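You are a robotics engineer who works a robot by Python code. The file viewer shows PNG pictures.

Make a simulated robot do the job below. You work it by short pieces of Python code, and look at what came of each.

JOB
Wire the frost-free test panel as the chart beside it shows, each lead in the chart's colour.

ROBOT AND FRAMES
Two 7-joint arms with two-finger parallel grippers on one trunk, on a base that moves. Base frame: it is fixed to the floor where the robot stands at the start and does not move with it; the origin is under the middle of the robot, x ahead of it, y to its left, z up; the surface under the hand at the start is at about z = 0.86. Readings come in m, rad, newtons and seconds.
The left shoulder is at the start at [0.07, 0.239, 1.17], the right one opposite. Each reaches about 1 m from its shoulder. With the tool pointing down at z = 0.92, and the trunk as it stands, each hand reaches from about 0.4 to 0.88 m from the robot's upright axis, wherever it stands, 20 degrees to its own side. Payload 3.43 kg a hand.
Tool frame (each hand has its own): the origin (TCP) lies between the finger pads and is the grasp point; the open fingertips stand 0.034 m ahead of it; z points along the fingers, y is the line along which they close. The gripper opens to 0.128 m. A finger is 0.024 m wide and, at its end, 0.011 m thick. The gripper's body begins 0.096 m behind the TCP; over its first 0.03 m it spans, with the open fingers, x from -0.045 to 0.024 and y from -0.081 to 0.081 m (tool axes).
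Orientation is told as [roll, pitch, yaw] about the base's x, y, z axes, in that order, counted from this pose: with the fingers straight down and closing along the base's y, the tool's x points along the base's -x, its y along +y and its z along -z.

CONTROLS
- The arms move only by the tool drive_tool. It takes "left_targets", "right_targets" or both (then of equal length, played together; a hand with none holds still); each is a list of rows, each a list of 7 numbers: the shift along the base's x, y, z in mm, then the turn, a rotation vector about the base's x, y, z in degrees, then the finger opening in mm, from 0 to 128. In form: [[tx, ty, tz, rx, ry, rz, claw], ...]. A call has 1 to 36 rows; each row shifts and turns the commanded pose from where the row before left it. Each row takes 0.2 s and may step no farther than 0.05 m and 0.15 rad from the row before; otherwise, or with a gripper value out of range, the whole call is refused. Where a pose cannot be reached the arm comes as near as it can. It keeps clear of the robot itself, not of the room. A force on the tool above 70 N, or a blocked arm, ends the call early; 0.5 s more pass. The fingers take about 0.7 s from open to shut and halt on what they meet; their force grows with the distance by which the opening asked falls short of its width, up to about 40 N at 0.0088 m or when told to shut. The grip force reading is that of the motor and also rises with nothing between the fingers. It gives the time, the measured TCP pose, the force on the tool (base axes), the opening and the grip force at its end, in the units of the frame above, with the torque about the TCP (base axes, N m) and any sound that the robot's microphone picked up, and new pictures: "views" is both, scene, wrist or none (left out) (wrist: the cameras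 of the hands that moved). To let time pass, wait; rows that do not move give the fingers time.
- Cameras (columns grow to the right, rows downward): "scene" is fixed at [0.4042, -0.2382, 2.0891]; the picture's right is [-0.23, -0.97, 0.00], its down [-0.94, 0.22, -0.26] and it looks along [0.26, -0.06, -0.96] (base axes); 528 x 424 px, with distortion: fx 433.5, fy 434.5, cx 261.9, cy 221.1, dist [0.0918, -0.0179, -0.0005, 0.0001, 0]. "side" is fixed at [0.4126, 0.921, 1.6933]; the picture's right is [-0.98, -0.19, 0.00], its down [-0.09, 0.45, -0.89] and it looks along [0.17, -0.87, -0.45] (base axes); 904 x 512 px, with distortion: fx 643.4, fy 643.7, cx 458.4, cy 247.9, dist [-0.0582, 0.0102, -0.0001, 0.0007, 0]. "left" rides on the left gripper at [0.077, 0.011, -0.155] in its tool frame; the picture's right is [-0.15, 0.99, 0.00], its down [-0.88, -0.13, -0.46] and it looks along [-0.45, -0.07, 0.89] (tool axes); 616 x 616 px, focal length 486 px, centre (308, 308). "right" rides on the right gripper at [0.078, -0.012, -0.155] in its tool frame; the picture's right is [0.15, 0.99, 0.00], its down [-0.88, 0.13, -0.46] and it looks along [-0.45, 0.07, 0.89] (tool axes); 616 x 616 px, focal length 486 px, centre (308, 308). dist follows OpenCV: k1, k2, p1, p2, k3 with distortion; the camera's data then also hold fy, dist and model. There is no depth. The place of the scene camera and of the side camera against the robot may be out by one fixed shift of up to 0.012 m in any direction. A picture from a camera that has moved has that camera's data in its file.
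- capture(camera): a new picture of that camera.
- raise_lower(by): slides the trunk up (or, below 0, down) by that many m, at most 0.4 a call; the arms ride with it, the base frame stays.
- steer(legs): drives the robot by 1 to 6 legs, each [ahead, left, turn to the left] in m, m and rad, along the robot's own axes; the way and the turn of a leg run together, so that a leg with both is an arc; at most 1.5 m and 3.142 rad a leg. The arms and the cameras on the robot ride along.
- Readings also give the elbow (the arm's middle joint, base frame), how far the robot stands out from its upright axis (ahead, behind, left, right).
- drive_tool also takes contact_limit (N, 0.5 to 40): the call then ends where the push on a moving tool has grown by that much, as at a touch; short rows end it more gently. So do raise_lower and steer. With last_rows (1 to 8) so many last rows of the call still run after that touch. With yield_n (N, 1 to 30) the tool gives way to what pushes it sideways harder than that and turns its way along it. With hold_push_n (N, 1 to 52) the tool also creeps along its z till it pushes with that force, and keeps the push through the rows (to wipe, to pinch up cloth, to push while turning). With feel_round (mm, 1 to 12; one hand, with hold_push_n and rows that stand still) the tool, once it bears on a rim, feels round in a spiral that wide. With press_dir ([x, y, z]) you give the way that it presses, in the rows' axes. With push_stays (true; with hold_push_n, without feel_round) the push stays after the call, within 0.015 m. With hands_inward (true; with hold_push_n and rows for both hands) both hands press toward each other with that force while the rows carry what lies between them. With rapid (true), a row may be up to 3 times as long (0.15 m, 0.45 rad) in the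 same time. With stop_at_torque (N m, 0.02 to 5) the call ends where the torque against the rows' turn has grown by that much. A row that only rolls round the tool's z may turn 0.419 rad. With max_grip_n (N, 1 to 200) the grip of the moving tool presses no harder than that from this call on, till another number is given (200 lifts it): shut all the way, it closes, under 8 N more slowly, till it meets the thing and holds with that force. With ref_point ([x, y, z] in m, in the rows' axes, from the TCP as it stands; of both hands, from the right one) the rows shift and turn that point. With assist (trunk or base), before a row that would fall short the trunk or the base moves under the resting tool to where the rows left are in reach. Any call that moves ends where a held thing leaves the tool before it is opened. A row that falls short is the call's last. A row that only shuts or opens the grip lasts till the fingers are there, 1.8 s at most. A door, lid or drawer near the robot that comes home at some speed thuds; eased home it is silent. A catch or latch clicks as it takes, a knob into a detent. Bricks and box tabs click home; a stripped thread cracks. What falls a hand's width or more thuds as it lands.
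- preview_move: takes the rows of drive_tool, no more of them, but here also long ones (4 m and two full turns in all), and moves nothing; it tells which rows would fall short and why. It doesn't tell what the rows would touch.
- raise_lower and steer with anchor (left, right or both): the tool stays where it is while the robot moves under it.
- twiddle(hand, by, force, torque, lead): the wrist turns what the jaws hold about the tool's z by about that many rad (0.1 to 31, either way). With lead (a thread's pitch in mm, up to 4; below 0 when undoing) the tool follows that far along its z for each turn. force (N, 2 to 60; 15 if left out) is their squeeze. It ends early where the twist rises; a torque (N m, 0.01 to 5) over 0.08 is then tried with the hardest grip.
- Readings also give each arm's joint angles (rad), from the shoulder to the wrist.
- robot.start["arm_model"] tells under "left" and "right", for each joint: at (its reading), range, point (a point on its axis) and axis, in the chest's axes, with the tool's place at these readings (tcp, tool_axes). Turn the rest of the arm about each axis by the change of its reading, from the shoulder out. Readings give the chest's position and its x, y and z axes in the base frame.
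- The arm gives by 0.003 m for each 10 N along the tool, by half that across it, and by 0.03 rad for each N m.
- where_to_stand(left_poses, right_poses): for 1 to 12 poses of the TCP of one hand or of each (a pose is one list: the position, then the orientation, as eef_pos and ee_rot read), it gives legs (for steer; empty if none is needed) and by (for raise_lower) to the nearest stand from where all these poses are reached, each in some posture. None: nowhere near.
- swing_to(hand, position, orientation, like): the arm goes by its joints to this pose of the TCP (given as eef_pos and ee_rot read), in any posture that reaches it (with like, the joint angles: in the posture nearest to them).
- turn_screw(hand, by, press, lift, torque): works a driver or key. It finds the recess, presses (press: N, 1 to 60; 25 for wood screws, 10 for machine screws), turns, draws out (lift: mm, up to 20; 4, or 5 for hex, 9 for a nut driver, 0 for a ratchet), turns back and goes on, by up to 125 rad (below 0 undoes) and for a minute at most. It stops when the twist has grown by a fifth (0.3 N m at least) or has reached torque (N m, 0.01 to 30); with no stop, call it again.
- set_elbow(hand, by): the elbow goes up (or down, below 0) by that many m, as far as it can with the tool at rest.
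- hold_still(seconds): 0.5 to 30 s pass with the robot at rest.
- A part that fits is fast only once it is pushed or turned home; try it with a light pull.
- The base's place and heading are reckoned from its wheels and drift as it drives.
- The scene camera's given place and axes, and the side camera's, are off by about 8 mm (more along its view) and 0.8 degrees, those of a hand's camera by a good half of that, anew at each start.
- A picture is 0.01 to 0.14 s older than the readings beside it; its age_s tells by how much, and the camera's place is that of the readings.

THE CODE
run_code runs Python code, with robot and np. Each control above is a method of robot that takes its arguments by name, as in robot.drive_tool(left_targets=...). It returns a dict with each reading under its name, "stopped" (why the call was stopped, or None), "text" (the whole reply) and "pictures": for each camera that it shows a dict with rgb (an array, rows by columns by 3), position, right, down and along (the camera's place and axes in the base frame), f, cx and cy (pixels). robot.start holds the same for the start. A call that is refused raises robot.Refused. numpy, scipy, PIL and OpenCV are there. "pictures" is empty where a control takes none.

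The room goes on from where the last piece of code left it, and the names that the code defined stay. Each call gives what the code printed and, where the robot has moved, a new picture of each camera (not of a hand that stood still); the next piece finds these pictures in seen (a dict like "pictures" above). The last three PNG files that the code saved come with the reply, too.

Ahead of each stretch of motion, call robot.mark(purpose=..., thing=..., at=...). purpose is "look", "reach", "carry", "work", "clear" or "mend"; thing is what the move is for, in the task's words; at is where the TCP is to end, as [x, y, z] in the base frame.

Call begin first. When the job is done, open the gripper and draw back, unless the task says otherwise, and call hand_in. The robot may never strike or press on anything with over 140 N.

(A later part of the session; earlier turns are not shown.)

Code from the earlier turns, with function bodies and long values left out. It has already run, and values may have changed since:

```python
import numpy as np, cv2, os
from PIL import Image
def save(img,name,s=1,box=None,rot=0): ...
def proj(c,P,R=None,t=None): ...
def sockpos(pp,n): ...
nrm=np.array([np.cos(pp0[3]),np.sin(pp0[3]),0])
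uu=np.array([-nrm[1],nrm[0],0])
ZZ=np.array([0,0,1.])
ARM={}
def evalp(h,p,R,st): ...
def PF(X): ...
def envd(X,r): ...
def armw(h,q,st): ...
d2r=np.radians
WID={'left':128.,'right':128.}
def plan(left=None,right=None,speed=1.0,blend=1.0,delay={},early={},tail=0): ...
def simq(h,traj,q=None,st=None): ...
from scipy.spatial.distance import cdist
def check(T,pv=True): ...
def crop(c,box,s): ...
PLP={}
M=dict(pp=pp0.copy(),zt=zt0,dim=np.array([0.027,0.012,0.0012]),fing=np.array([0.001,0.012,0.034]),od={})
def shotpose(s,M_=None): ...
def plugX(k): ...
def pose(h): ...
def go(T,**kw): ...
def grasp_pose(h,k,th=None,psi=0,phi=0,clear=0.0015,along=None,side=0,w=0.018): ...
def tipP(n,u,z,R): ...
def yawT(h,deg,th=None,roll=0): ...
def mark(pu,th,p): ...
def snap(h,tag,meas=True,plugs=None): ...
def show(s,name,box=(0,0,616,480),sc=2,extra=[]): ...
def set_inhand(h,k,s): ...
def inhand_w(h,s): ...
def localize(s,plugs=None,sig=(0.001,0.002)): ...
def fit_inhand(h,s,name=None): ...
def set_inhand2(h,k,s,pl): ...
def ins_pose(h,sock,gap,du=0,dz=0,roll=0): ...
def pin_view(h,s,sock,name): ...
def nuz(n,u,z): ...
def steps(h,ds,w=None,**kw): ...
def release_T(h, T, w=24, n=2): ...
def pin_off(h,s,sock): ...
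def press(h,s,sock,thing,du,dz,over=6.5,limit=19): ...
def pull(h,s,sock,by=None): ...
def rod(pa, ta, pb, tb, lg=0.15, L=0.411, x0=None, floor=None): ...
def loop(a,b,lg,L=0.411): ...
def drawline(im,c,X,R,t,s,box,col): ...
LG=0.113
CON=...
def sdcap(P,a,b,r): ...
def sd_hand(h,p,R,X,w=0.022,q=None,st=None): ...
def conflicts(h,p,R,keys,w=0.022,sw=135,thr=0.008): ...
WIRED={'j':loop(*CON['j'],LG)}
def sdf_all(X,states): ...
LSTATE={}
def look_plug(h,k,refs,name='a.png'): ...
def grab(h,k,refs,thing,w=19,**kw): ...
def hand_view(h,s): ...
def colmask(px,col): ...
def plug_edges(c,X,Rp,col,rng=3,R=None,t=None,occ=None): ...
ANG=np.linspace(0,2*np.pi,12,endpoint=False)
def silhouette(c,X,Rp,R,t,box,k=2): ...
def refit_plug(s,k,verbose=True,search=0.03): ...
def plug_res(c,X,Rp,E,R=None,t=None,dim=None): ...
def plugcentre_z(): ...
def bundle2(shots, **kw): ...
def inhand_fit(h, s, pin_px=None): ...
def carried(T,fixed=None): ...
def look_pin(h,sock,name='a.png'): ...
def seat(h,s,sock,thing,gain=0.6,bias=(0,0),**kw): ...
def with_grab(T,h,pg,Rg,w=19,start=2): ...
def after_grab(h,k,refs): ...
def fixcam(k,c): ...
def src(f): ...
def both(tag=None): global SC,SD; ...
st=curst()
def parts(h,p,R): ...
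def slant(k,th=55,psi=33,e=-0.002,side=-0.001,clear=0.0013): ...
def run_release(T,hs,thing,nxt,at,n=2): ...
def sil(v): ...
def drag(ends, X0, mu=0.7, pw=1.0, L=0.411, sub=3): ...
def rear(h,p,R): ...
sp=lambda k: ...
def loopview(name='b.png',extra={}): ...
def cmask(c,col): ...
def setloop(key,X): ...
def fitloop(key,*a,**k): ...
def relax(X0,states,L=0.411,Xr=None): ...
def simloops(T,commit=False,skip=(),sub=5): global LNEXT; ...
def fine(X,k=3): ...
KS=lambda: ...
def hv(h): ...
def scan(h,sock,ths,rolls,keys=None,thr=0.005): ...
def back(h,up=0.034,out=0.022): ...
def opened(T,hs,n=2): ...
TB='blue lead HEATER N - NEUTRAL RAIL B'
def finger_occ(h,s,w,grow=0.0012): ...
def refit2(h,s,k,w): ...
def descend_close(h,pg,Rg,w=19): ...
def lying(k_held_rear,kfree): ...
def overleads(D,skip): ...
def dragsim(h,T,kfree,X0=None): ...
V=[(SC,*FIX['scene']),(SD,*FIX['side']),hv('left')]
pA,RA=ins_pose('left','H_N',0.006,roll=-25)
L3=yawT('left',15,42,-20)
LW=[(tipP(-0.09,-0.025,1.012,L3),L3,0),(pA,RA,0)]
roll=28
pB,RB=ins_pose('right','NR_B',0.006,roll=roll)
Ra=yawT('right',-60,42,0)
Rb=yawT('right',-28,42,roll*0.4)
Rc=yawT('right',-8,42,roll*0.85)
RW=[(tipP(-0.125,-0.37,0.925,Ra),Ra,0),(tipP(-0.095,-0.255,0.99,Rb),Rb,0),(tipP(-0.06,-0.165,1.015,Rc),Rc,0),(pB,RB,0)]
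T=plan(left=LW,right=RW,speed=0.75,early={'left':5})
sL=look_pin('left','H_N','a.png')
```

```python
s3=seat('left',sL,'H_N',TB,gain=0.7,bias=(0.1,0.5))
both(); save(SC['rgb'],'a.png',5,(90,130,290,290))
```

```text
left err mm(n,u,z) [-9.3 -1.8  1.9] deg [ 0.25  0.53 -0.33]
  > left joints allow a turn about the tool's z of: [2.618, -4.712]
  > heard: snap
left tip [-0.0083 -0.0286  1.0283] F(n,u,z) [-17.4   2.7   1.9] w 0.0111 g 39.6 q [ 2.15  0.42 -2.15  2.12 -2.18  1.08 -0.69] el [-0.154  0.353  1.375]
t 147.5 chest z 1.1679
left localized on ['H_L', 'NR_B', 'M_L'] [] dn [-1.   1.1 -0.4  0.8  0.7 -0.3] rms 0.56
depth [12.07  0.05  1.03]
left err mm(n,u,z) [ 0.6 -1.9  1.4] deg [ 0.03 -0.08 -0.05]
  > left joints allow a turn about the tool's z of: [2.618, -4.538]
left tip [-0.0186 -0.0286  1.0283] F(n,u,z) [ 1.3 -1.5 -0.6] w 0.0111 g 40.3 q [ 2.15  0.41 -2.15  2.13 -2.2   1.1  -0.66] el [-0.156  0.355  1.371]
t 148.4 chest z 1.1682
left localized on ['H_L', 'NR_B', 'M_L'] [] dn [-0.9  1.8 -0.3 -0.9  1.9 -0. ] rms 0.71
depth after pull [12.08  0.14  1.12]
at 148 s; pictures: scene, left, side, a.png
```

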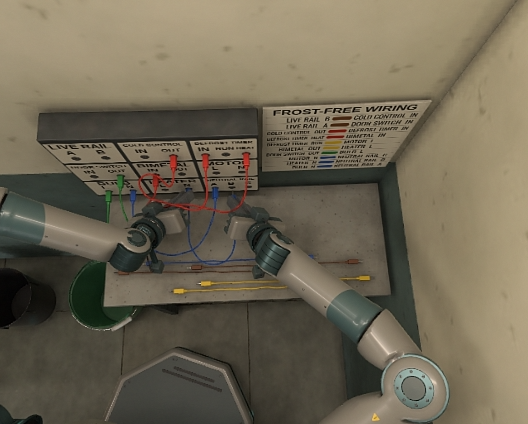

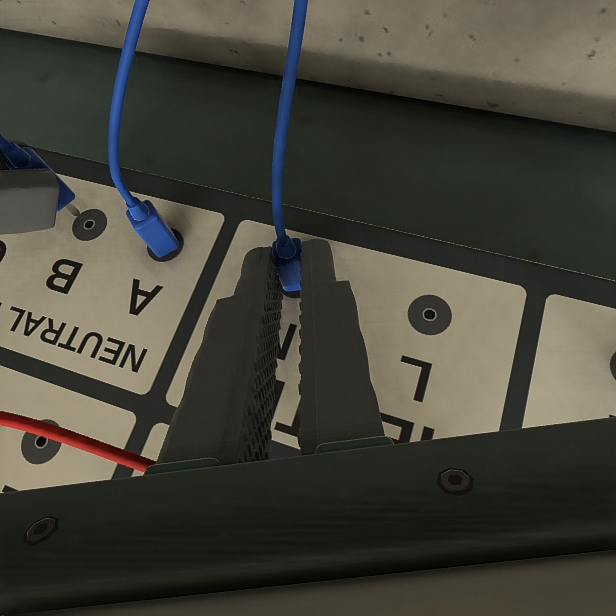

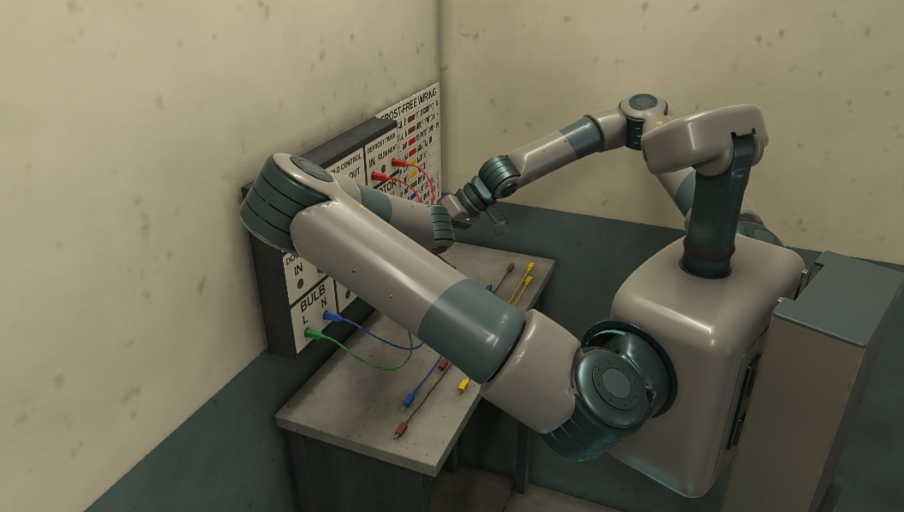

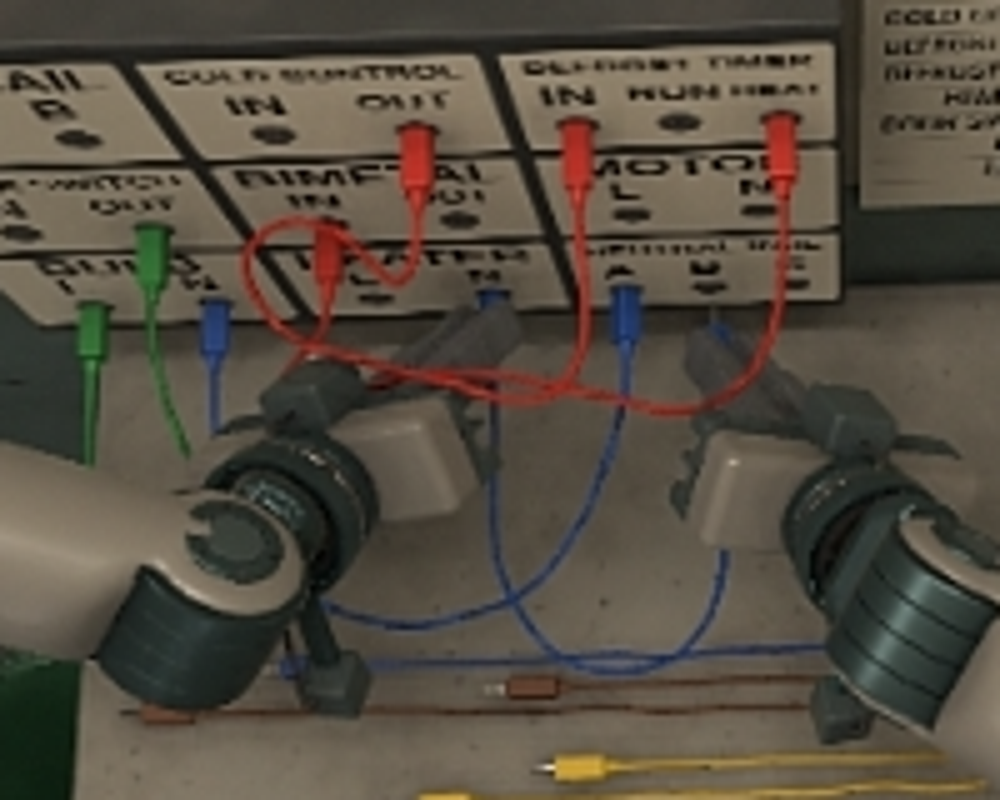

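```python
sR=look_pin('right','NR_B','b.png')
def seated_view(s,socks,name,half=34,k=8):
    R,t=shotpose(s) if 'pose' in s else s['Rt']; c=s['c']; ims=[]
    for so in socks:
        X=sockpos(M['pp'],so); q=proj(c,X-0.01*nrm,R,t); box=np.array([int(q[0])-half,int(q[1])-half,int(q[0])+half,int(q[1])+half]); im=(crop(c,box,k).astype(float)**0.85*2.4).clip(0,255).astype(np.uint8)
        for d,col in ((0.0,(0,255,255)),(0.002,(255,0,255))):
            cv2.polylines(im,[np.round((proj(c,X-d*nrm+0.0065*(np.outer(np.cos(ANG),uu)+np.outer(np.sin(ANG),ZZ)),R,t)-box[:2])*k).astype(np.int32)],True,col,1,cv2.LINE_AA)
        ims.append(im[::-1,::-1] if s.get('cam') in ARM else im)
    Image.fromarray(np.hstack(ims)).save(name)
seated_view(sR,['H_N','NR_A'],'a.png',k=10)
```

```text
right localized on ['NR_C', 'BM_OUT'] [] dn [ 1.3  1.3  0.1  0.1 -0.2  0.6] rms 0.59
right front edge off 0.40 px -> along 0.12 up 0.13 mm
right pin tip - socket (n,u,z) mm [-6.03 -1.76 -0.63] axis yaw,pitch deg [-0.1 -0. ] box [269 217 329 307]
at 148 s; pictures: b.png, a.png
```

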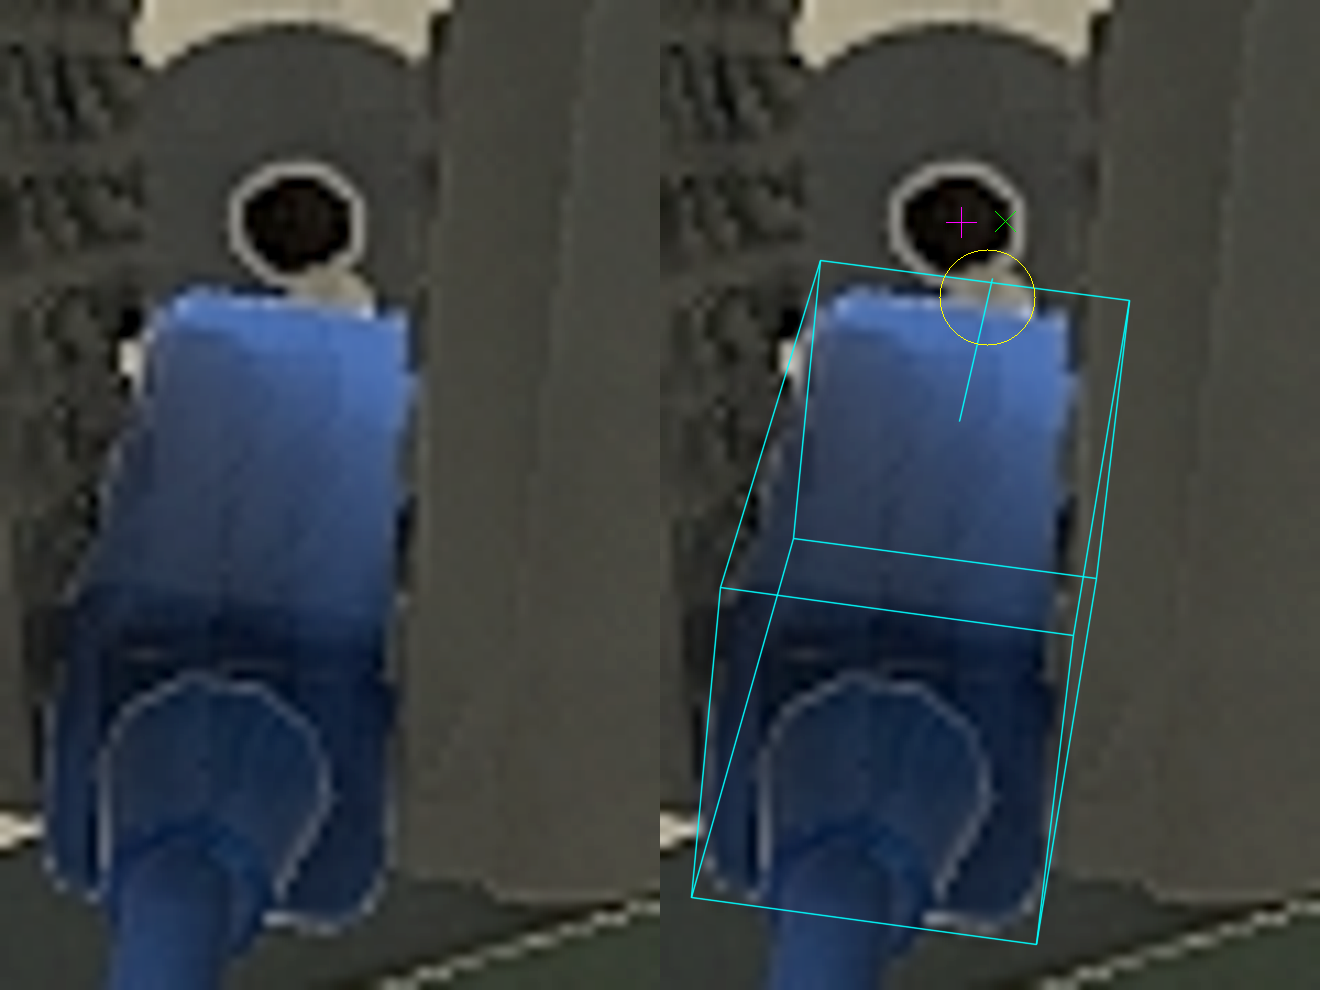

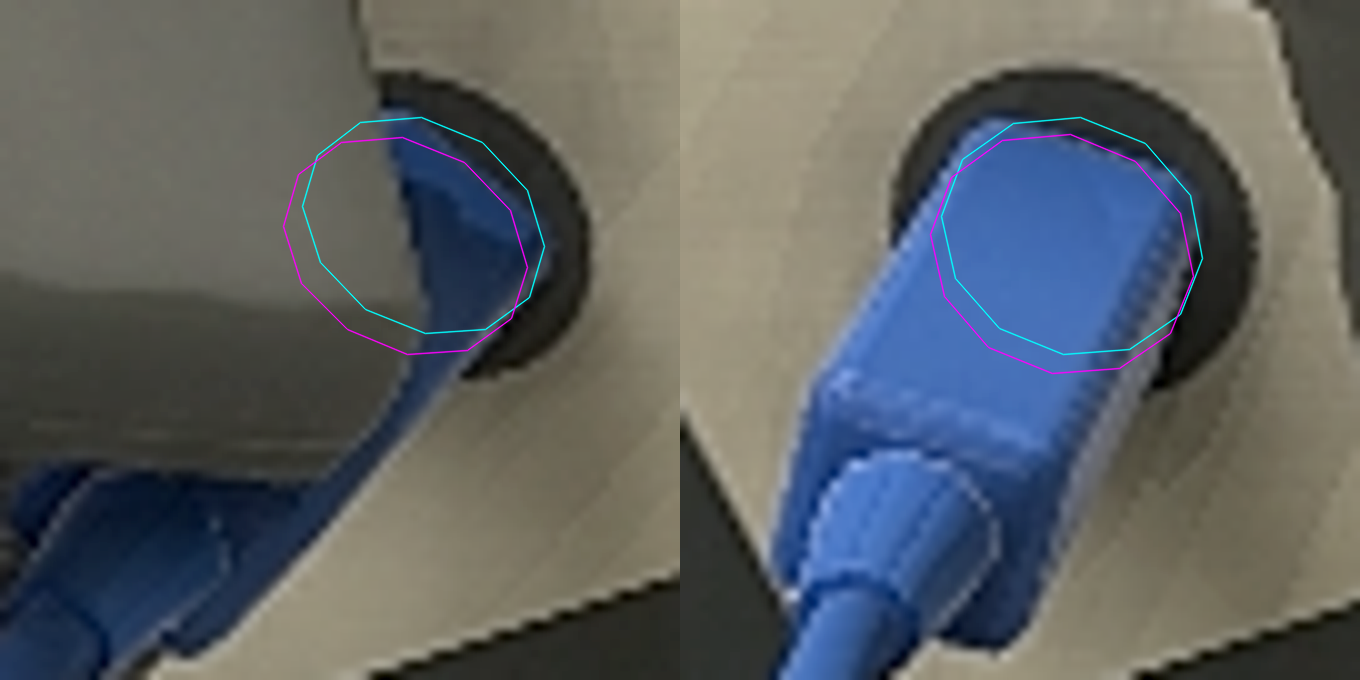

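```python
s3=seat('right',sR,'NR_B',TB,gain=0.7,bias=(0.0,0.3))
```

```text
right err mm(n,u,z) [-5.1 -0.2  0.8] deg [0.07 0.39 0.35]
  > right joints allow a turn about the tool's z of: [5.061, -2.094]
  > heard: snap
right tip [-0.0092 -0.142   1.0281] F(n,u,z) [-10.7  -0.8   0.8] w 0.0105 g 40.2 q [ 1.96  0.61 -2.01  1.85 -1.77  0.5  -1.87] el [-0.455 -0.442  1.29 ]
t 151.0 chest z 1.1682
right localized on ['NR_C', 'M_L'] [] dn [ 1.   0.4 -0.3  1.   0.2  0.1] rms 0.41
depth [15.26  0.23 -0.11]
right err mm(n,u,z) [ 1.9 -0.1  0.4] deg [-0.11 -0.04 -0.04]
  > right joints allow a turn about the tool's z of: [5.061, -2.269]
right tip [-0.0165 -0.142   1.0281] F(n,u,z) [ 6.   1.4 -3.4] w 0.0105 g 39.8 q [ 1.96  0.62 -2.    1.87 -1.82  0.51 -1.83] el [-0.453 -0.443  1.295]
t 151.9 chest z 1.1683
right localized on ['NR_C', 'M_L'] [] dn [-0.4  0.3  0.7 -0.1 -0.5  0.3] rms 0.28
depth after pull [15.36  0.2  -0.04]
at 152 s; pictures: scene, right, side
```

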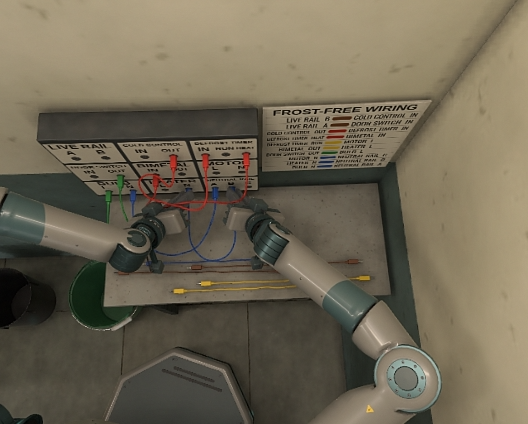

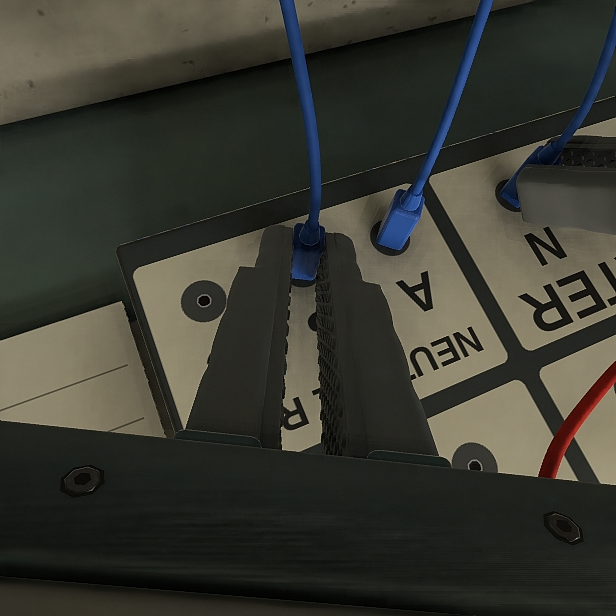

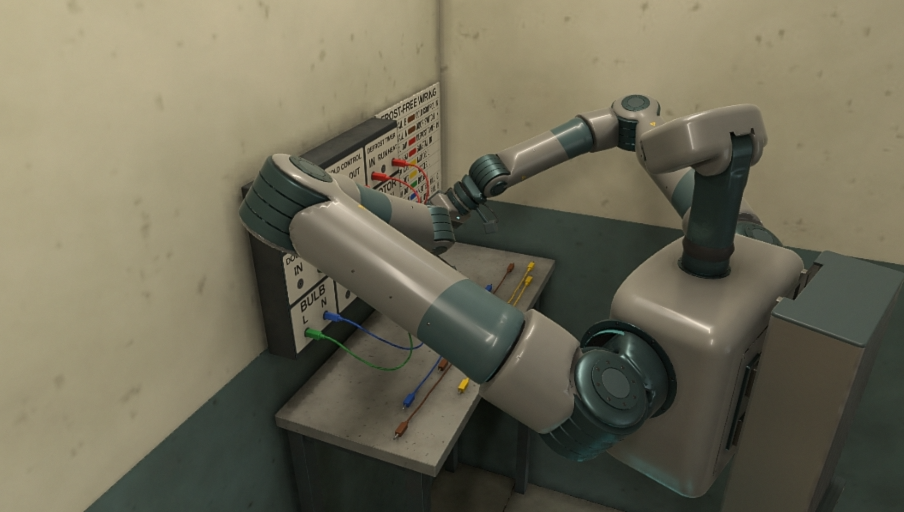

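```python
setloop('b',loop(*CON['b'],LG)); print(np.round(PF(WIRED['b'])[::2],3).tolist())
for th,psi in ((40,0),(40,10),(40,18),(34,10),(34,18)):
    p,R=grasp_pose('right','brown2_R',d2r(th),psi); print(th,psi,np.round(evalp('right',p,R,st),2),conflicts('right',p,R,KS(),thr=0.015))
WID['left']=24; WID['right']=21
pgR,RgR=grasp_pose('right','brown2_R',d2r(40),10); phR=pgR+nuz(0,0,0.02)
R1=yawT('right',-20,42,12); R2=yawT('right',-55,40,0)
RW=[back('right',0.02,0.035),(tipP(-0.11,-0.21,1.04,R1),R1,22),(tipP(-0.195,-0.285,0.97,R2),R2,22),(phR,RgR,22)]
L1=yawT('left',0,42,-20); L2=yawT('left',15,38,-5); L3=yawT('left',35,36,0)
LW=[back('left',0.018,0.04),(tipP(-0.15,-0.005,1.04,L1),L1,26),(tipP(-0.21,0.10,1.05,L2),L2,28),(tipP(-0.215,0.22,1.0,L3),L3,30)]
T=opened(plan(left=LW,right=RW),ARM); check(T); simloops(T)
```

```text
[[-0.028, -0.03, 1.026], [-0.068, -0.026, 1.017], [-0.103, -0.022, 0.996], [-0.135, -0.027, 0.971], [-0.16, -0.048, 0.947], [-0.171, -0.085, 0.937], [-0.16, -0.123, 0.947], [-0.135, -0.144, 0.971], [-0.103, -0.148, 0.996], [-0.068, -0.144, 1.017], [-0.028, -0.14, 1.026]]
40 0 [0.35 0.19] g:wrist6 b:body3
40 10 [0.35 0.17] b:body13
40 18 [0.36 0.16] 
34 10 [0.41 0.15] 
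34 18 [0.42 0.14] 
left rows 16 {'h_panel': 31} jointmargin 0.00 (j4) qend [ 2.33  0.35 -2.17  2.51 -1.5   1.46 -0.16]
right rows 16 {'h_panel': 29, 'h_table': 47, 'a_rwall': 42} jointmargin 0.27 (j4) qend [ 1.86  0.32 -2.16  2.   -1.84  1.64 -0.45]
arm-arm min 74 mm at row 0; tips apart max 0.497
preview: left hand would fall short: row 12, 13, 14, 15 (row 12: joint 4 at its end (1 is at the shoulder); short by 0.009 m and 0.017 rad; the last pose is in reach with the trunk moved by -0.1 m; with assist the robot looks for a place from which the rows are in reach)
 loop j min gap -7 mm, max push 56 mm, end [-1.  1.  1.] 1:l.wrist/52 2:l.wrist/52 3:l.wrist/52 4:l.body/39 5:l.body/48 6:l.box/22
 loop g min gap -11 mm, max push 32 mm, end [-0. -0.  0.] 1:l.body/12 2:l.fing/15 3:l.fing/15 4:l.fing/17 5:l.fing/31 6:l.fing/7
 loop b min gap 16 mm, max push 0 mm, end [0. 0. 0.]
at 152 s; pictures: scene, side
```

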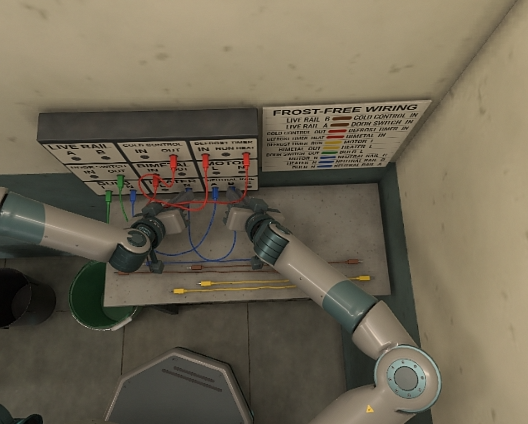

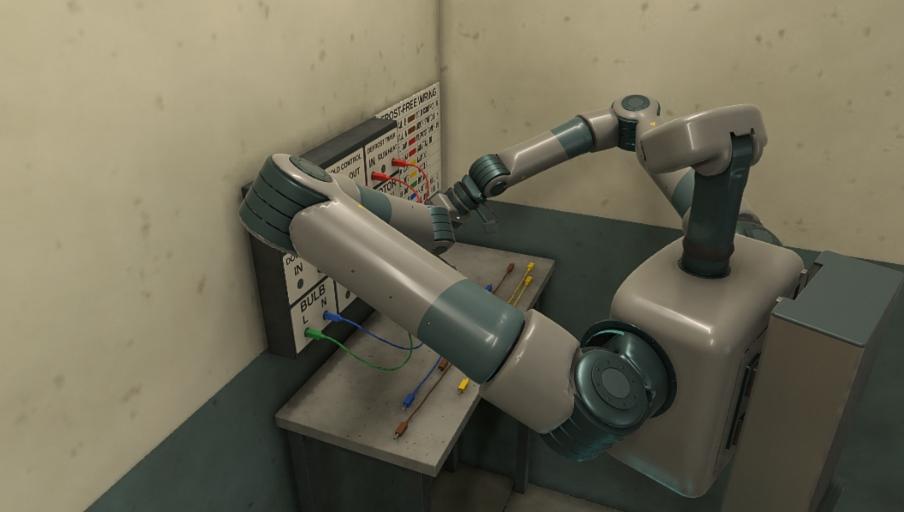

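```python
L1=yawT('left',5,40,-15); L2=yawT('left',34,30,0); L3=yawT('left',60,33,0)
LW=[back('left',0.018,0.04),(tipP(-0.15,-0.005,1.04,L1),L1,26),(tipP(-0.21,0.09,1.05,L2),L2,28),(tipP(-0.215,0.215,0.98,L3),L3,30)]
T=opened(plan(left=LW,right=RW),ARM); check(T); simloops(T)
```

```text
left rows 16 {'h_panel': 31} jointmargin 0.11 (j4) qend [ 2.28  0.32 -2.23  2.4  -1.31  1.43  0.01]
right rows 16 {'h_panel': 29, 'h_table': 47, 'a_rwall': 42} jointmargin 0.27 (j4) qend [ 1.86  0.32 -2.16  2.   -1.84  1.64 -0.45]
arm-arm min 71 mm at row 10; tips apart max 0.487
preview: every row is in reach
 loop j min gap -7 mm, max push 59 mm, end [-1.  1.  1.] 1:l.wrist/52 2:l.wrist/52 3:l.wrist/51 4:l.body/42 5:l.body/54
 loop g min gap -11 mm, max push 28 mm, end [ 2. -4.  1.] 1:l.body/12 2:l.fing/15 3:l.fing/15 4:l.fing/21 5:l.fing/19
 loop b min gap 16 mm, max push 0 mm, end [0. 0. 0.]
at 152 s; pictures: scene, side
```

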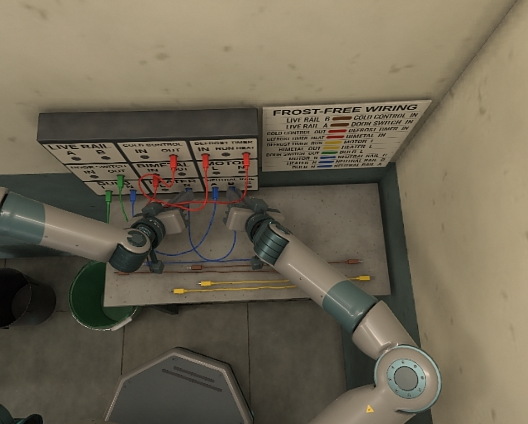

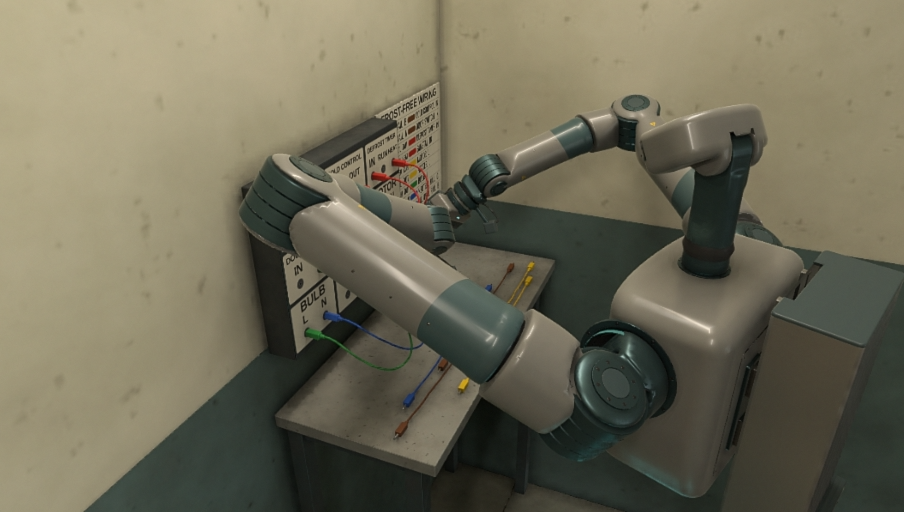

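```python
TH_='brown lead LIVE RAIL A - DOOR SWITCH IN'
r=run_release(T,['left','right'],TB,('reach',TH_),phR); LSTATE.clear()
s=look_plug('right','brown2_R',['blue3_R','brown1_R','yel2_R','yel1_R'])
both(); loopview('b.png')
```

```text
left err mm(n,u,z) [-1.  -1.   0.7] deg [-0.11 -0.14  0.  ]
right err mm(n,u,z) [0.8 0.  1.3] deg [-0.09  0.11 -0.06]
  > left joints allow a turn about the tool's z of: [2.618, -4.538]
  > right joints allow a turn about the tool's z of: [5.061, -2.269]
left tip [-0.0179 -0.0288  1.0289] F(n,u,z) [ 0.2  0.  -0.8] w 0.0239 g 0.1 q [ 2.15  0.41 -2.15  2.14 -2.2   1.1  -0.66] el [-0.156  0.355  1.376]
right tip [-0.0155 -0.1412  1.028 ] F(n,u,z) [-0.  -0.9 -0.2] w 0.0205 g 0.2 q [ 1.95  0.62 -2.    1.86 -1.81  0.51 -1.84] el [-0.455 -0.444  1.291]
t 154.3 chest z 1.167
left err mm(n,u,z) [-2.1 -0.5 -0.1] deg [0.18 0.03 0.22]
right err mm(n,u,z) [-1.3 -1.7  2.4] deg [ 0.01  0.26 -0.19]
  > left joints allow a turn about the tool's z of: [3.142, -3.142]
  > right joints allow a turn about the tool's z of: [3.491, -2.618]
left tip [-0.215  0.215  0.98 ] F(n,u,z) [-0.   0.1 -0.1] w 0.0298 g 0.1 q [ 2.28  0.32 -2.22  2.41 -1.3   1.43  0.02] el [-0.188  0.323  1.422]
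right tip [-0.1946 -0.2672  0.888 ] F(n,u,z) [ 0.3 -0.   0.8] w 0.0216 g 0.1 q [ 1.87  0.32 -2.15  2.   -1.83  1.64 -0.45] el [-0.362 -0.355  1.273]
t 157.7 chest z 1.1673
right localized on [] ['blue3_R', 'yel2_R'] dn [ 0.2  0.3  0.4 -0.5  0.1 -0.5] rms 0.96
brown2_R moved n,u mm [0.4 0.7] yaw to table -1.5 pts 63 rms 0.25 at [-0.1943 -0.2664]
at 158 s; pictures: scene, right, left, side, a.png, b.png
```

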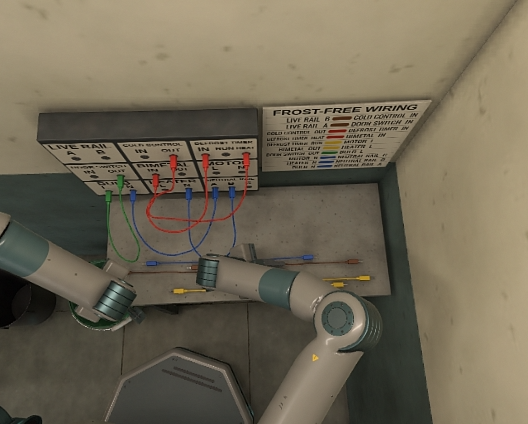

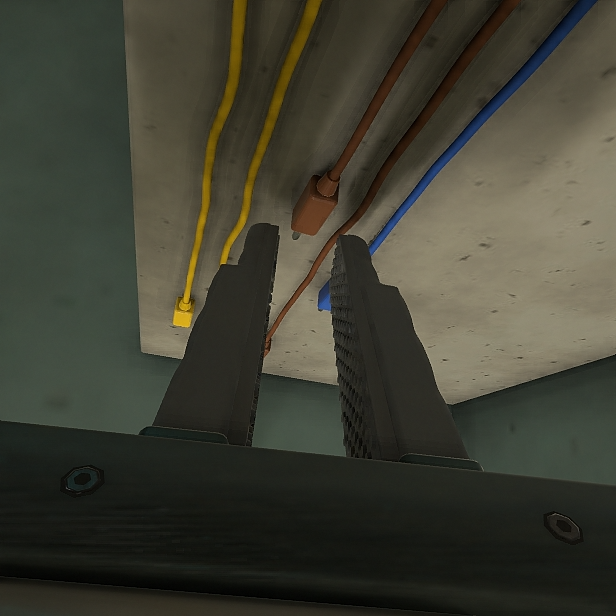

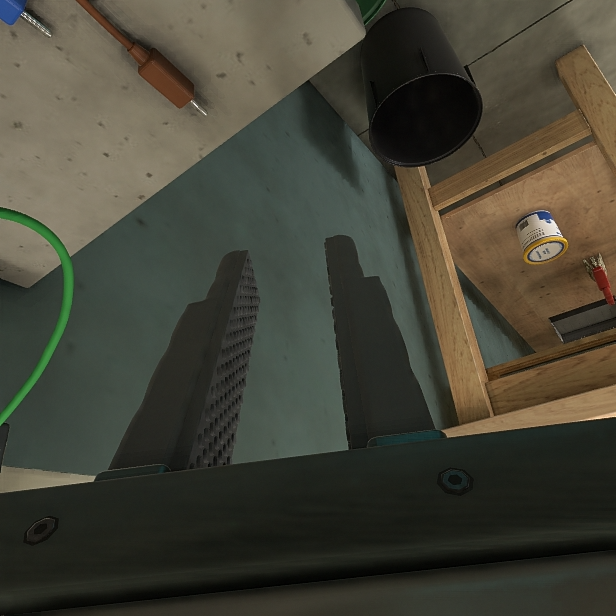

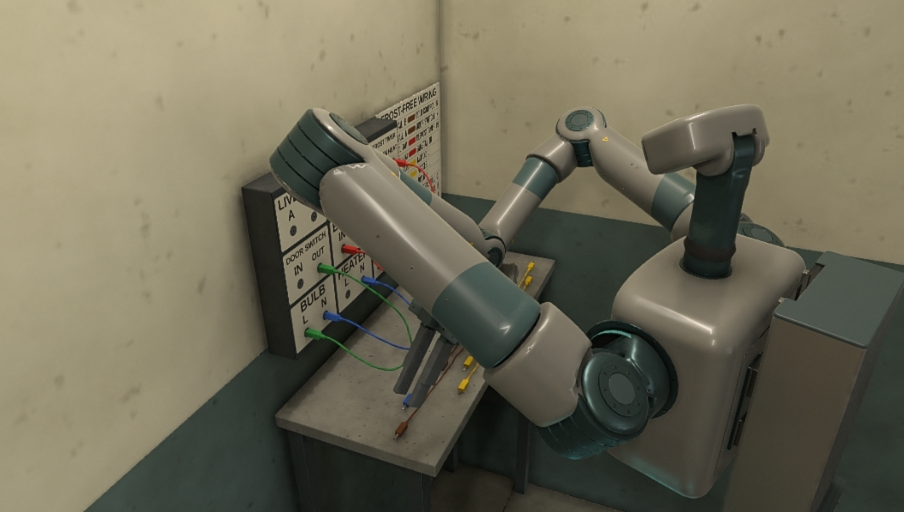

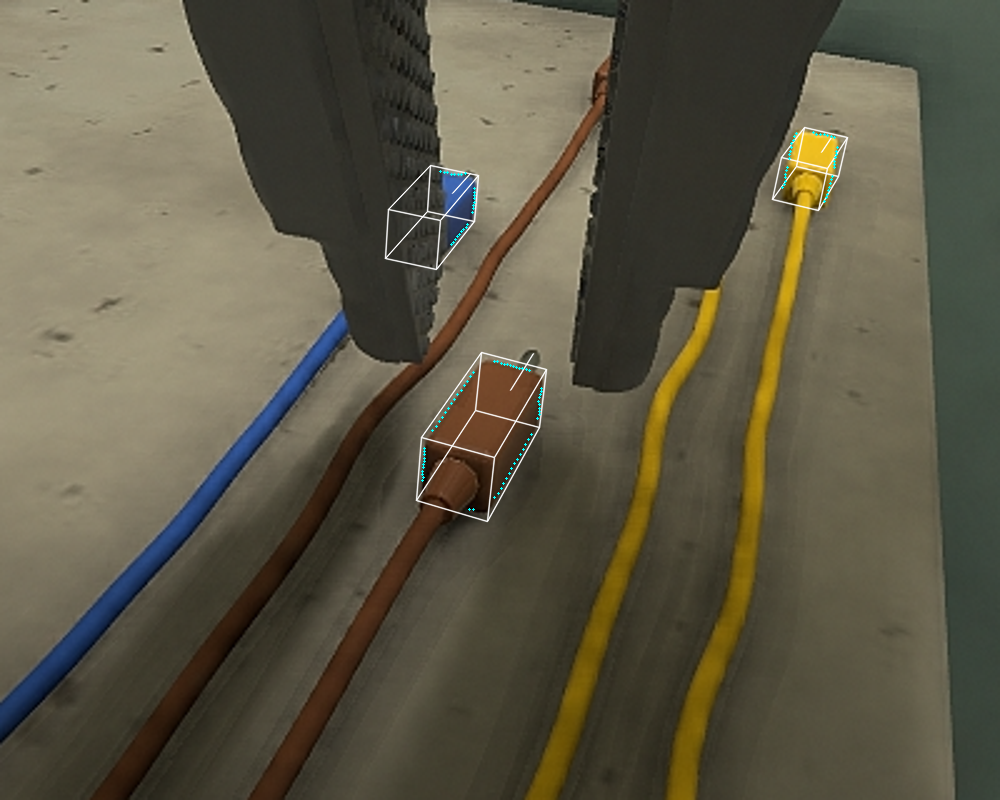

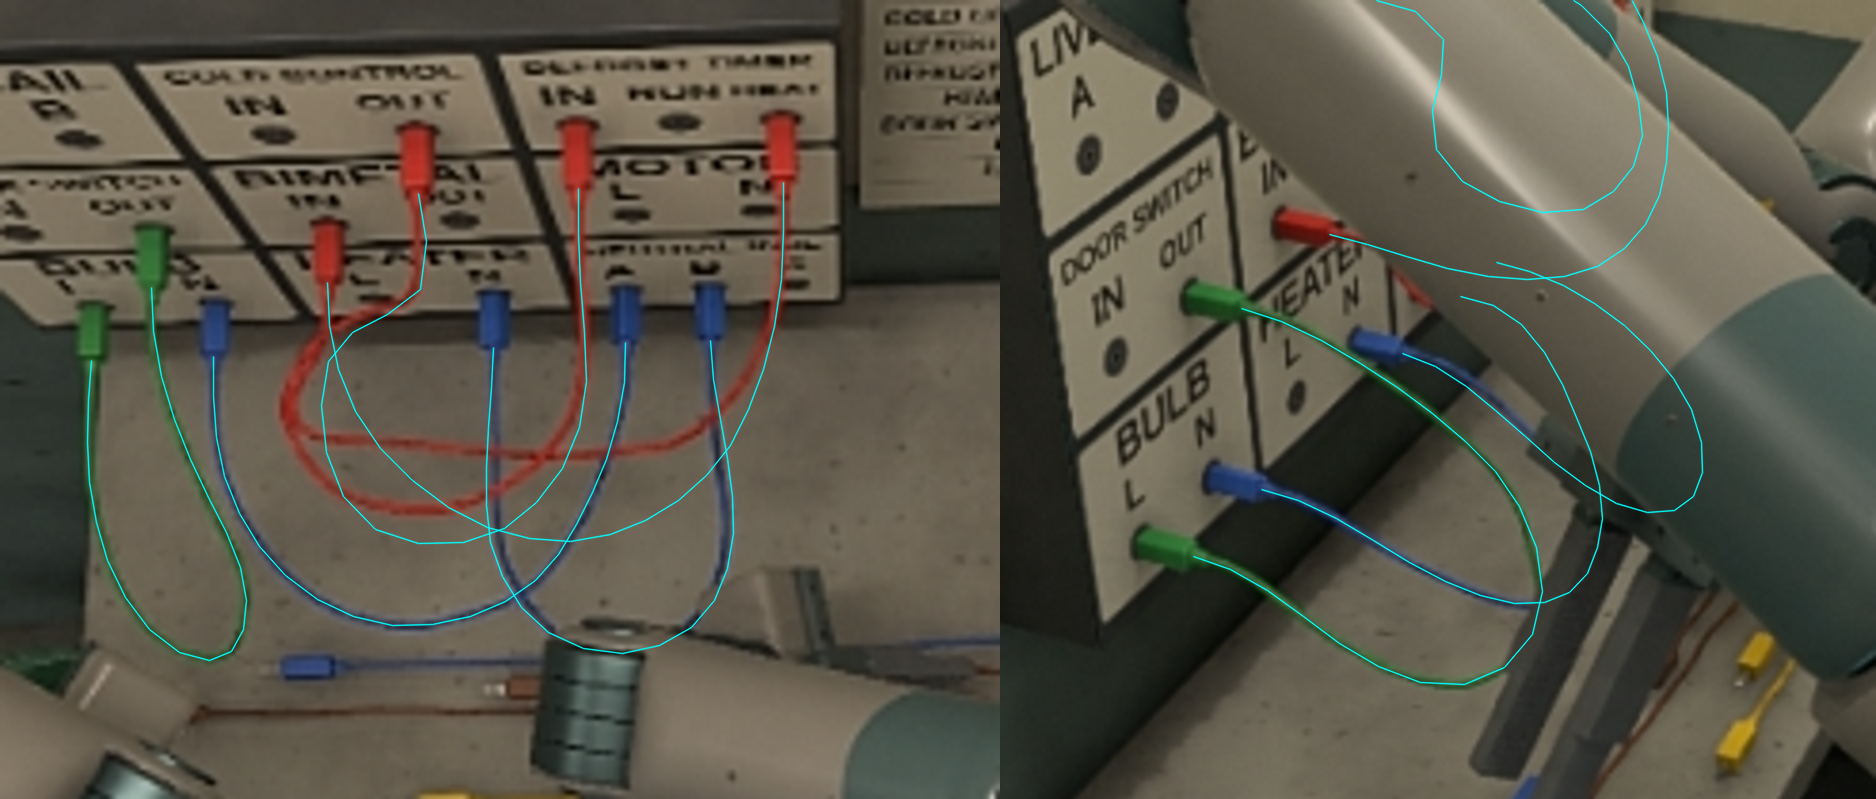

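```python
g=grab('right','brown2_R',['yel2_R'],TH_,w=19,th=d2r(40),psi=5,clear=0.0014,side=-0.0007)
inhand_fit('right',g); Image.fromarray(hand_view('right',g)).save('a.png')
```

```text
clear {'panel': 139, 'wall': 193, 'rwall': 308, 'table': 27}
right err mm(n,u,z) [ 1.2 -0.4  1.6] deg [-0.47 -0.11 -0.21]
  > right joints allow a turn about the tool's z of: [3.491, -2.618]
right tip [-0.195  -0.2666  0.8679] F(n,u,z) [ 1.  -0.5  4.8] w 0.011 g 40.2 q [ 1.82  0.29 -2.15  1.92 -1.79  1.66 -0.37] el [-0.348 -0.343  1.253]
t 159.8 chest z 1.1681
right localized on [] ['yel2_R'] dn [ 0.9  0.1 -0.   0.  -0.3  0.3] rms 0.83
in hand right [0.002  0.     0.0387] 40.35026449212433
right front edge off 0.22 px -> along 0.07 up 0.07 mm
at 160 s; pictures: scene, right, side, a.png
```

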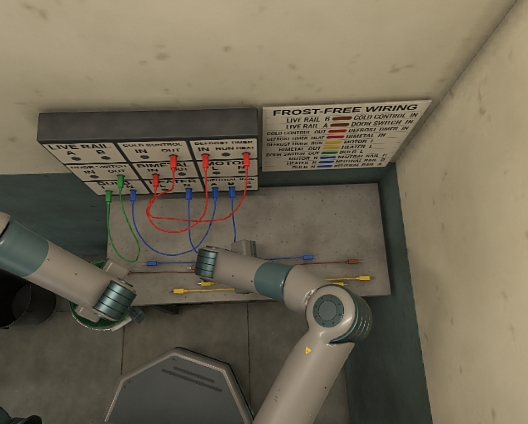

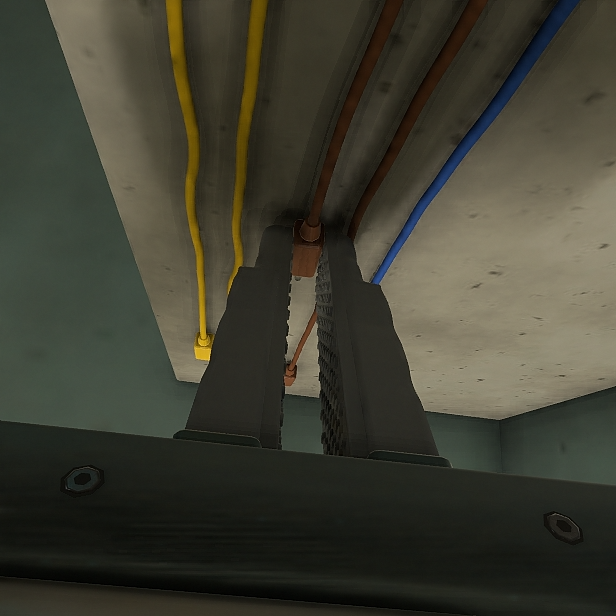

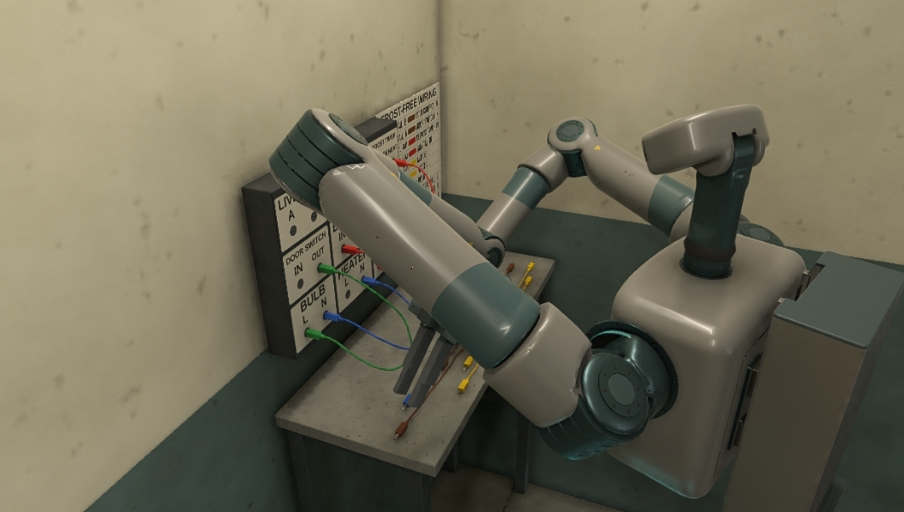

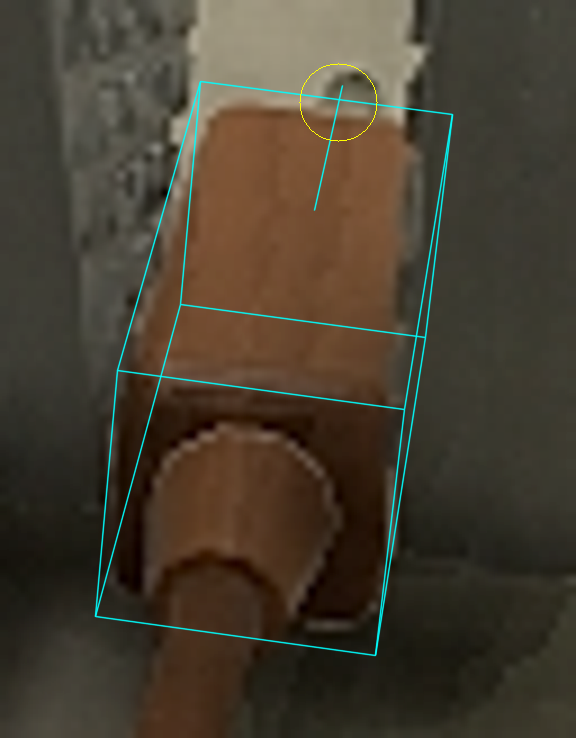

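```python
bak=PLP['brown2_L'].copy()
for tgt,yw in (((-0.195,-0.245,0.95),-55),((-0.185,-0.235,0.98),-55),((-0.18,-0.24,0.96),-62),((-0.19,-0.22,1.0),-50)):
    PLP['brown2_L']=bak.copy()
    p0,R0=pose('right'); Rb=yawT('right',yw,40)
    RW=[(p0+nuz(0,0.004,0.04),R0,0),(tipP(*tgt,Rb),Rb,0)]
    T=plan(right=RW,speed=0.6); D,pl_=dragsim('right',T,'brown2_L'); PLP['brown2_L']=pl_
    pgL,RgL=grasp_pose('left','brown2_L',d2r(38),24); phL=pgL+nuz(0,0,0.02); L1=yawT('left',63,37)
    T=plan(right=RW,left=[(tipP(-0.205,0.19,0.905,L1),L1,30),(phL,RgL,30)],speed=0.6,delay={'left':3}); check(T,False); simloops(T)
    print('  cable-loops',{k:int(min(cdist(fine(X),fine(Y)).min() for X in D)*1000) for k,Y in WIRED.items() if k in 'abe'})
PLP['brown2_L']=bak.copy()
```

```text
free plug [-0.18   0.168  0.865] yaw -9 {'brown1_L': 3, 'brown1': 8, 'yel1_L': 1} [[-0.202, -0.235, 0.945], [-0.225, -0.161, 0.922], [-0.222, -0.086, 0.889], [-0.21, -0.007, 0.867], [-0.196, 0.073, 0.861], [-0.182, 0.155, 0.864]]
left rows 10 {'h_table': 48} jointmargin 0.12 (j4) qend [ 2.05  0.13 -2.33  2.21 -1.48  1.42  0.06]
right rows 10 {'h_table': 28} jointmargin 0.29 (j4) qend [ 2.    0.41 -2.12  2.23 -1.97  1.55 -0.72]
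arm-arm min 32 mm at row 8; tips apart max 0.489
 loop e min gap 1 mm, max push 0 mm, end [ 0.  1. -1.] 9:l.body/0
 loop g min gap 6 mm, max push 0 mm, end [0. 0. 0.] 
 loop b min gap 5 mm, max push 0 mm, end [0. 0. 0.] 
  cable-loops {'e': 113, 'a': 91, 'b': 65}
 free plug [-0.18   0.17   0.865] yaw -8 {'brown1_L': 3, 'brown1': 8, 'yel1_L': 12} [[-0.192, -0.225, 0.975], [-0.217, -0.153, 0.948], [-0.216, -0.081, 0.907], [-0.207, -0.006, 0.877], [-0.194, 0.075, 0.864], [-0.182, 0.156, 0.865]]
left rows 10 {'h_table': 48} jointmargin 0.12 (j4) qend [ 2.05  0.13 -2.33  2.2  -1.47  1.42  0.06]
right rows 10 {'h_table': 28} jointmargin 0.32 (j4) qend [ 2.04  0.4  -2.07  2.19 -1.9   1.56 -0.77]
arm-arm min 32 mm at row 7; tips apart max 0.489
 loop e min gap 0 mm, max push 2 mm, end [ 1.  1. -1.] 9:l.body/0
 loop g min gap 6 mm, max push 0 mm, end [0. 0. 0.] 
 loop b min gap 5 mm, max push 0 mm, end [0. 0. 0.] 
  cable-loops {'e': 113, 'a': 88, 'b': 51}
 free plug [-0.18   0.172  0.865] yaw -2 {'brown1_L': 3, 'brown1': 8, 'yel1_L': 14} [[-0.186, -0.229, 0.955], [-0.207, -0.155, 0.93], [-0.206, -0.083, 0.891], [-0.196, -0.005, 0.866], [-0.185, 0.076, 0.861], [-0.181, 0.158, 0.864]]
left rows 10 {'h_table': 48} jointmargin 0.12 (j4) qend [ 2.04  0.14 -2.33  2.16 -1.41  1.42  0.09]
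right rows 10 {'h_table': 28} jointmargin 0.33 (j6) qend [ 1.99  0.36 -2.09  2.12 -1.87  1.6  -0.69]
arm-arm min 17 mm at row 9; tips apart max 0.489
 loop e min gap 0 mm, max push 22 mm, end [ 13. -15. -10.] 8:l.body/2 9:l.body/5 10:l.body/18
 loop g min gap 5 mm, max push 0 mm, end [0. 0. 0.] 
 loop b min gap 5 mm, max push 0 mm, end [0. 0. 0.] 
  cable-loops {'e': 113, 'a': 91, 'b': 52}
 free plug [-0.179  0.171  0.865] yaw -11 {'blue3_L': 14, 'brown1_L': 3, 'brown1': 8, 'yel1_L': 8} [[-0.198, -0.21, 0.995], [-0.227, -0.142, 0.965], [-0.227, -0.074, 0.918], [-0.215, -0.002, 0.882], [-0.198, 0.077, 0.866], [-0.182, 0.158, 0.865]]
left rows 11 {'h_table': 48} jointmargin 0.12 (j4) qend [ 2.05  0.14 -2.34  2.23 -1.5   1.41  0.05]
right rows 11 {'h_table': 28} jointmargin 0.27 (j4) qend [ 2.08  0.41 -2.04  2.24 -1.89  1.55 -0.82]
arm-arm min 29 mm at row 7; tips apart max 0.489
 loop e min gap 0 mm, max push 1 mm, end [ 0.  0. -0.] 9:l.body/1 10:l.body/1
 loop g min gap 6 mm, max push 0 mm, end [0. 0. 0.] 
 loop b min gap 5 mm, max push 0 mm, end [0. 0. 0.] 
  cable-loops {'e': 113, 'a': 89, 'b': 54}
at 160 s; pictures: none, as the robot has not moved
```

```python
Rb=yawT('right',-53,40); RW=[(p0+nuz(0,0.004,0.04),R0,0),(tipP(-0.184,-0.238,0.98,Rb),Rb,0)]
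T=plan(right=RW,speed=0.6); D,pl_=dragsim('right',T,'brown2_L'); PLP['brown2_L']=pl_
pgL,RgL=grasp_pose('left','brown2_L',d2r(38),22); phL=pgL+nuz(0,0,0.02); L1=yawT('left',62,37)
T=plan(right=RW,left=[(tipP(-0.205,0.19,0.905,L1),L1,30),(phL,RgL,30)],speed=0.6,delay={'left':4},early={'right':2}); check(T); simloops(T)
mark('reach',TH_,phL); r=go(T)
s=look_plug('left','brown2_L',['blue3_L'],None); refit2('left',s,'brown2_L',0.03); show(s,'a.png',(108,0,508,320),2.5)
```

```text
free plug [-0.18   0.167  0.865] yaw -8 {'brown1_L': 3, 'brown1': 8, 'yel1_L': 12} [[-0.191, -0.228, 0.975], [-0.217, -0.156, 0.949], [-0.216, -0.084, 0.909], [-0.206, -0.008, 0.879], [-0.194, 0.072, 0.866], [-0.182, 0.154, 0.865]]
left rows 13 {'h_table': 48} jointmargin 0.12 (j4) qend [ 2.04  0.13 -2.33  2.18 -1.45  1.42  0.07]
right rows 13 {'h_table': 28} jointmargin 0.31 (j4) qend [ 2.04  0.42 -2.08  2.21 -1.92  1.55 -0.8 ]
arm-arm min 40 mm at row 13; tips apart max 0.489
preview: every row is in reach
 loop e min gap 1 mm, max push 1 mm, end [ 0.  0. -0.] 11:l.body/0 12:l.body/1
 loop g min gap 5 mm, max push 0 mm, end [0. 0. 0.] 
 loop b min gap 5 mm, max push 0 mm, end [0. 0. 0.] 
left err mm(n,u,z) [-1.4 -1.7  0.7] deg [ 42.72   3.53 -94.66]
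right err mm(n,u,z) [-3.9 -2.9 -1.9] deg [-12.24 -43.1  -93.29]
  > left joints allow a turn about the tool's z of: [2.967, -2.967]
  > right joints allow a turn about the tool's z of: [4.014, -2.269]
left tip [-0.1803  0.1673  0.8876] F(n,u,z) [ 0.1  0.7 -0.2] w 0.0298 g 0.0 q [ 1.97  0.19 -2.24  2.19 -1.48  1.54  0.09] el [-0.137  0.25   1.316]
right tip [-0.184 -0.238  0.98 ] F(n,u,z) [-0.5 -0.7 -1. ] w 0.011 g 40.2 q [ 2.05  0.43 -2.08  2.23 -1.92  1.55 -0.79] el [-0.41  -0.38   1.342]
t 163.0 chest z 1.1687
left localized on [] ['blue3_L'] dn [ 0.3  1.2 -0.9  0.3  0.3  0.2] rms 0.35
brown2_L moved n,u mm [-0.9 -5.8] yaw to table -10.7 pts 58 rms 0.46 at [-0.1812  0.1617]
brown2_L refit n,u mm [0. 0.] yaw -10.6 pts 58 rms 0.50 at [-0.1812  0.1617]
at 163 s; pictures: scene, right, left, side, a.png
```

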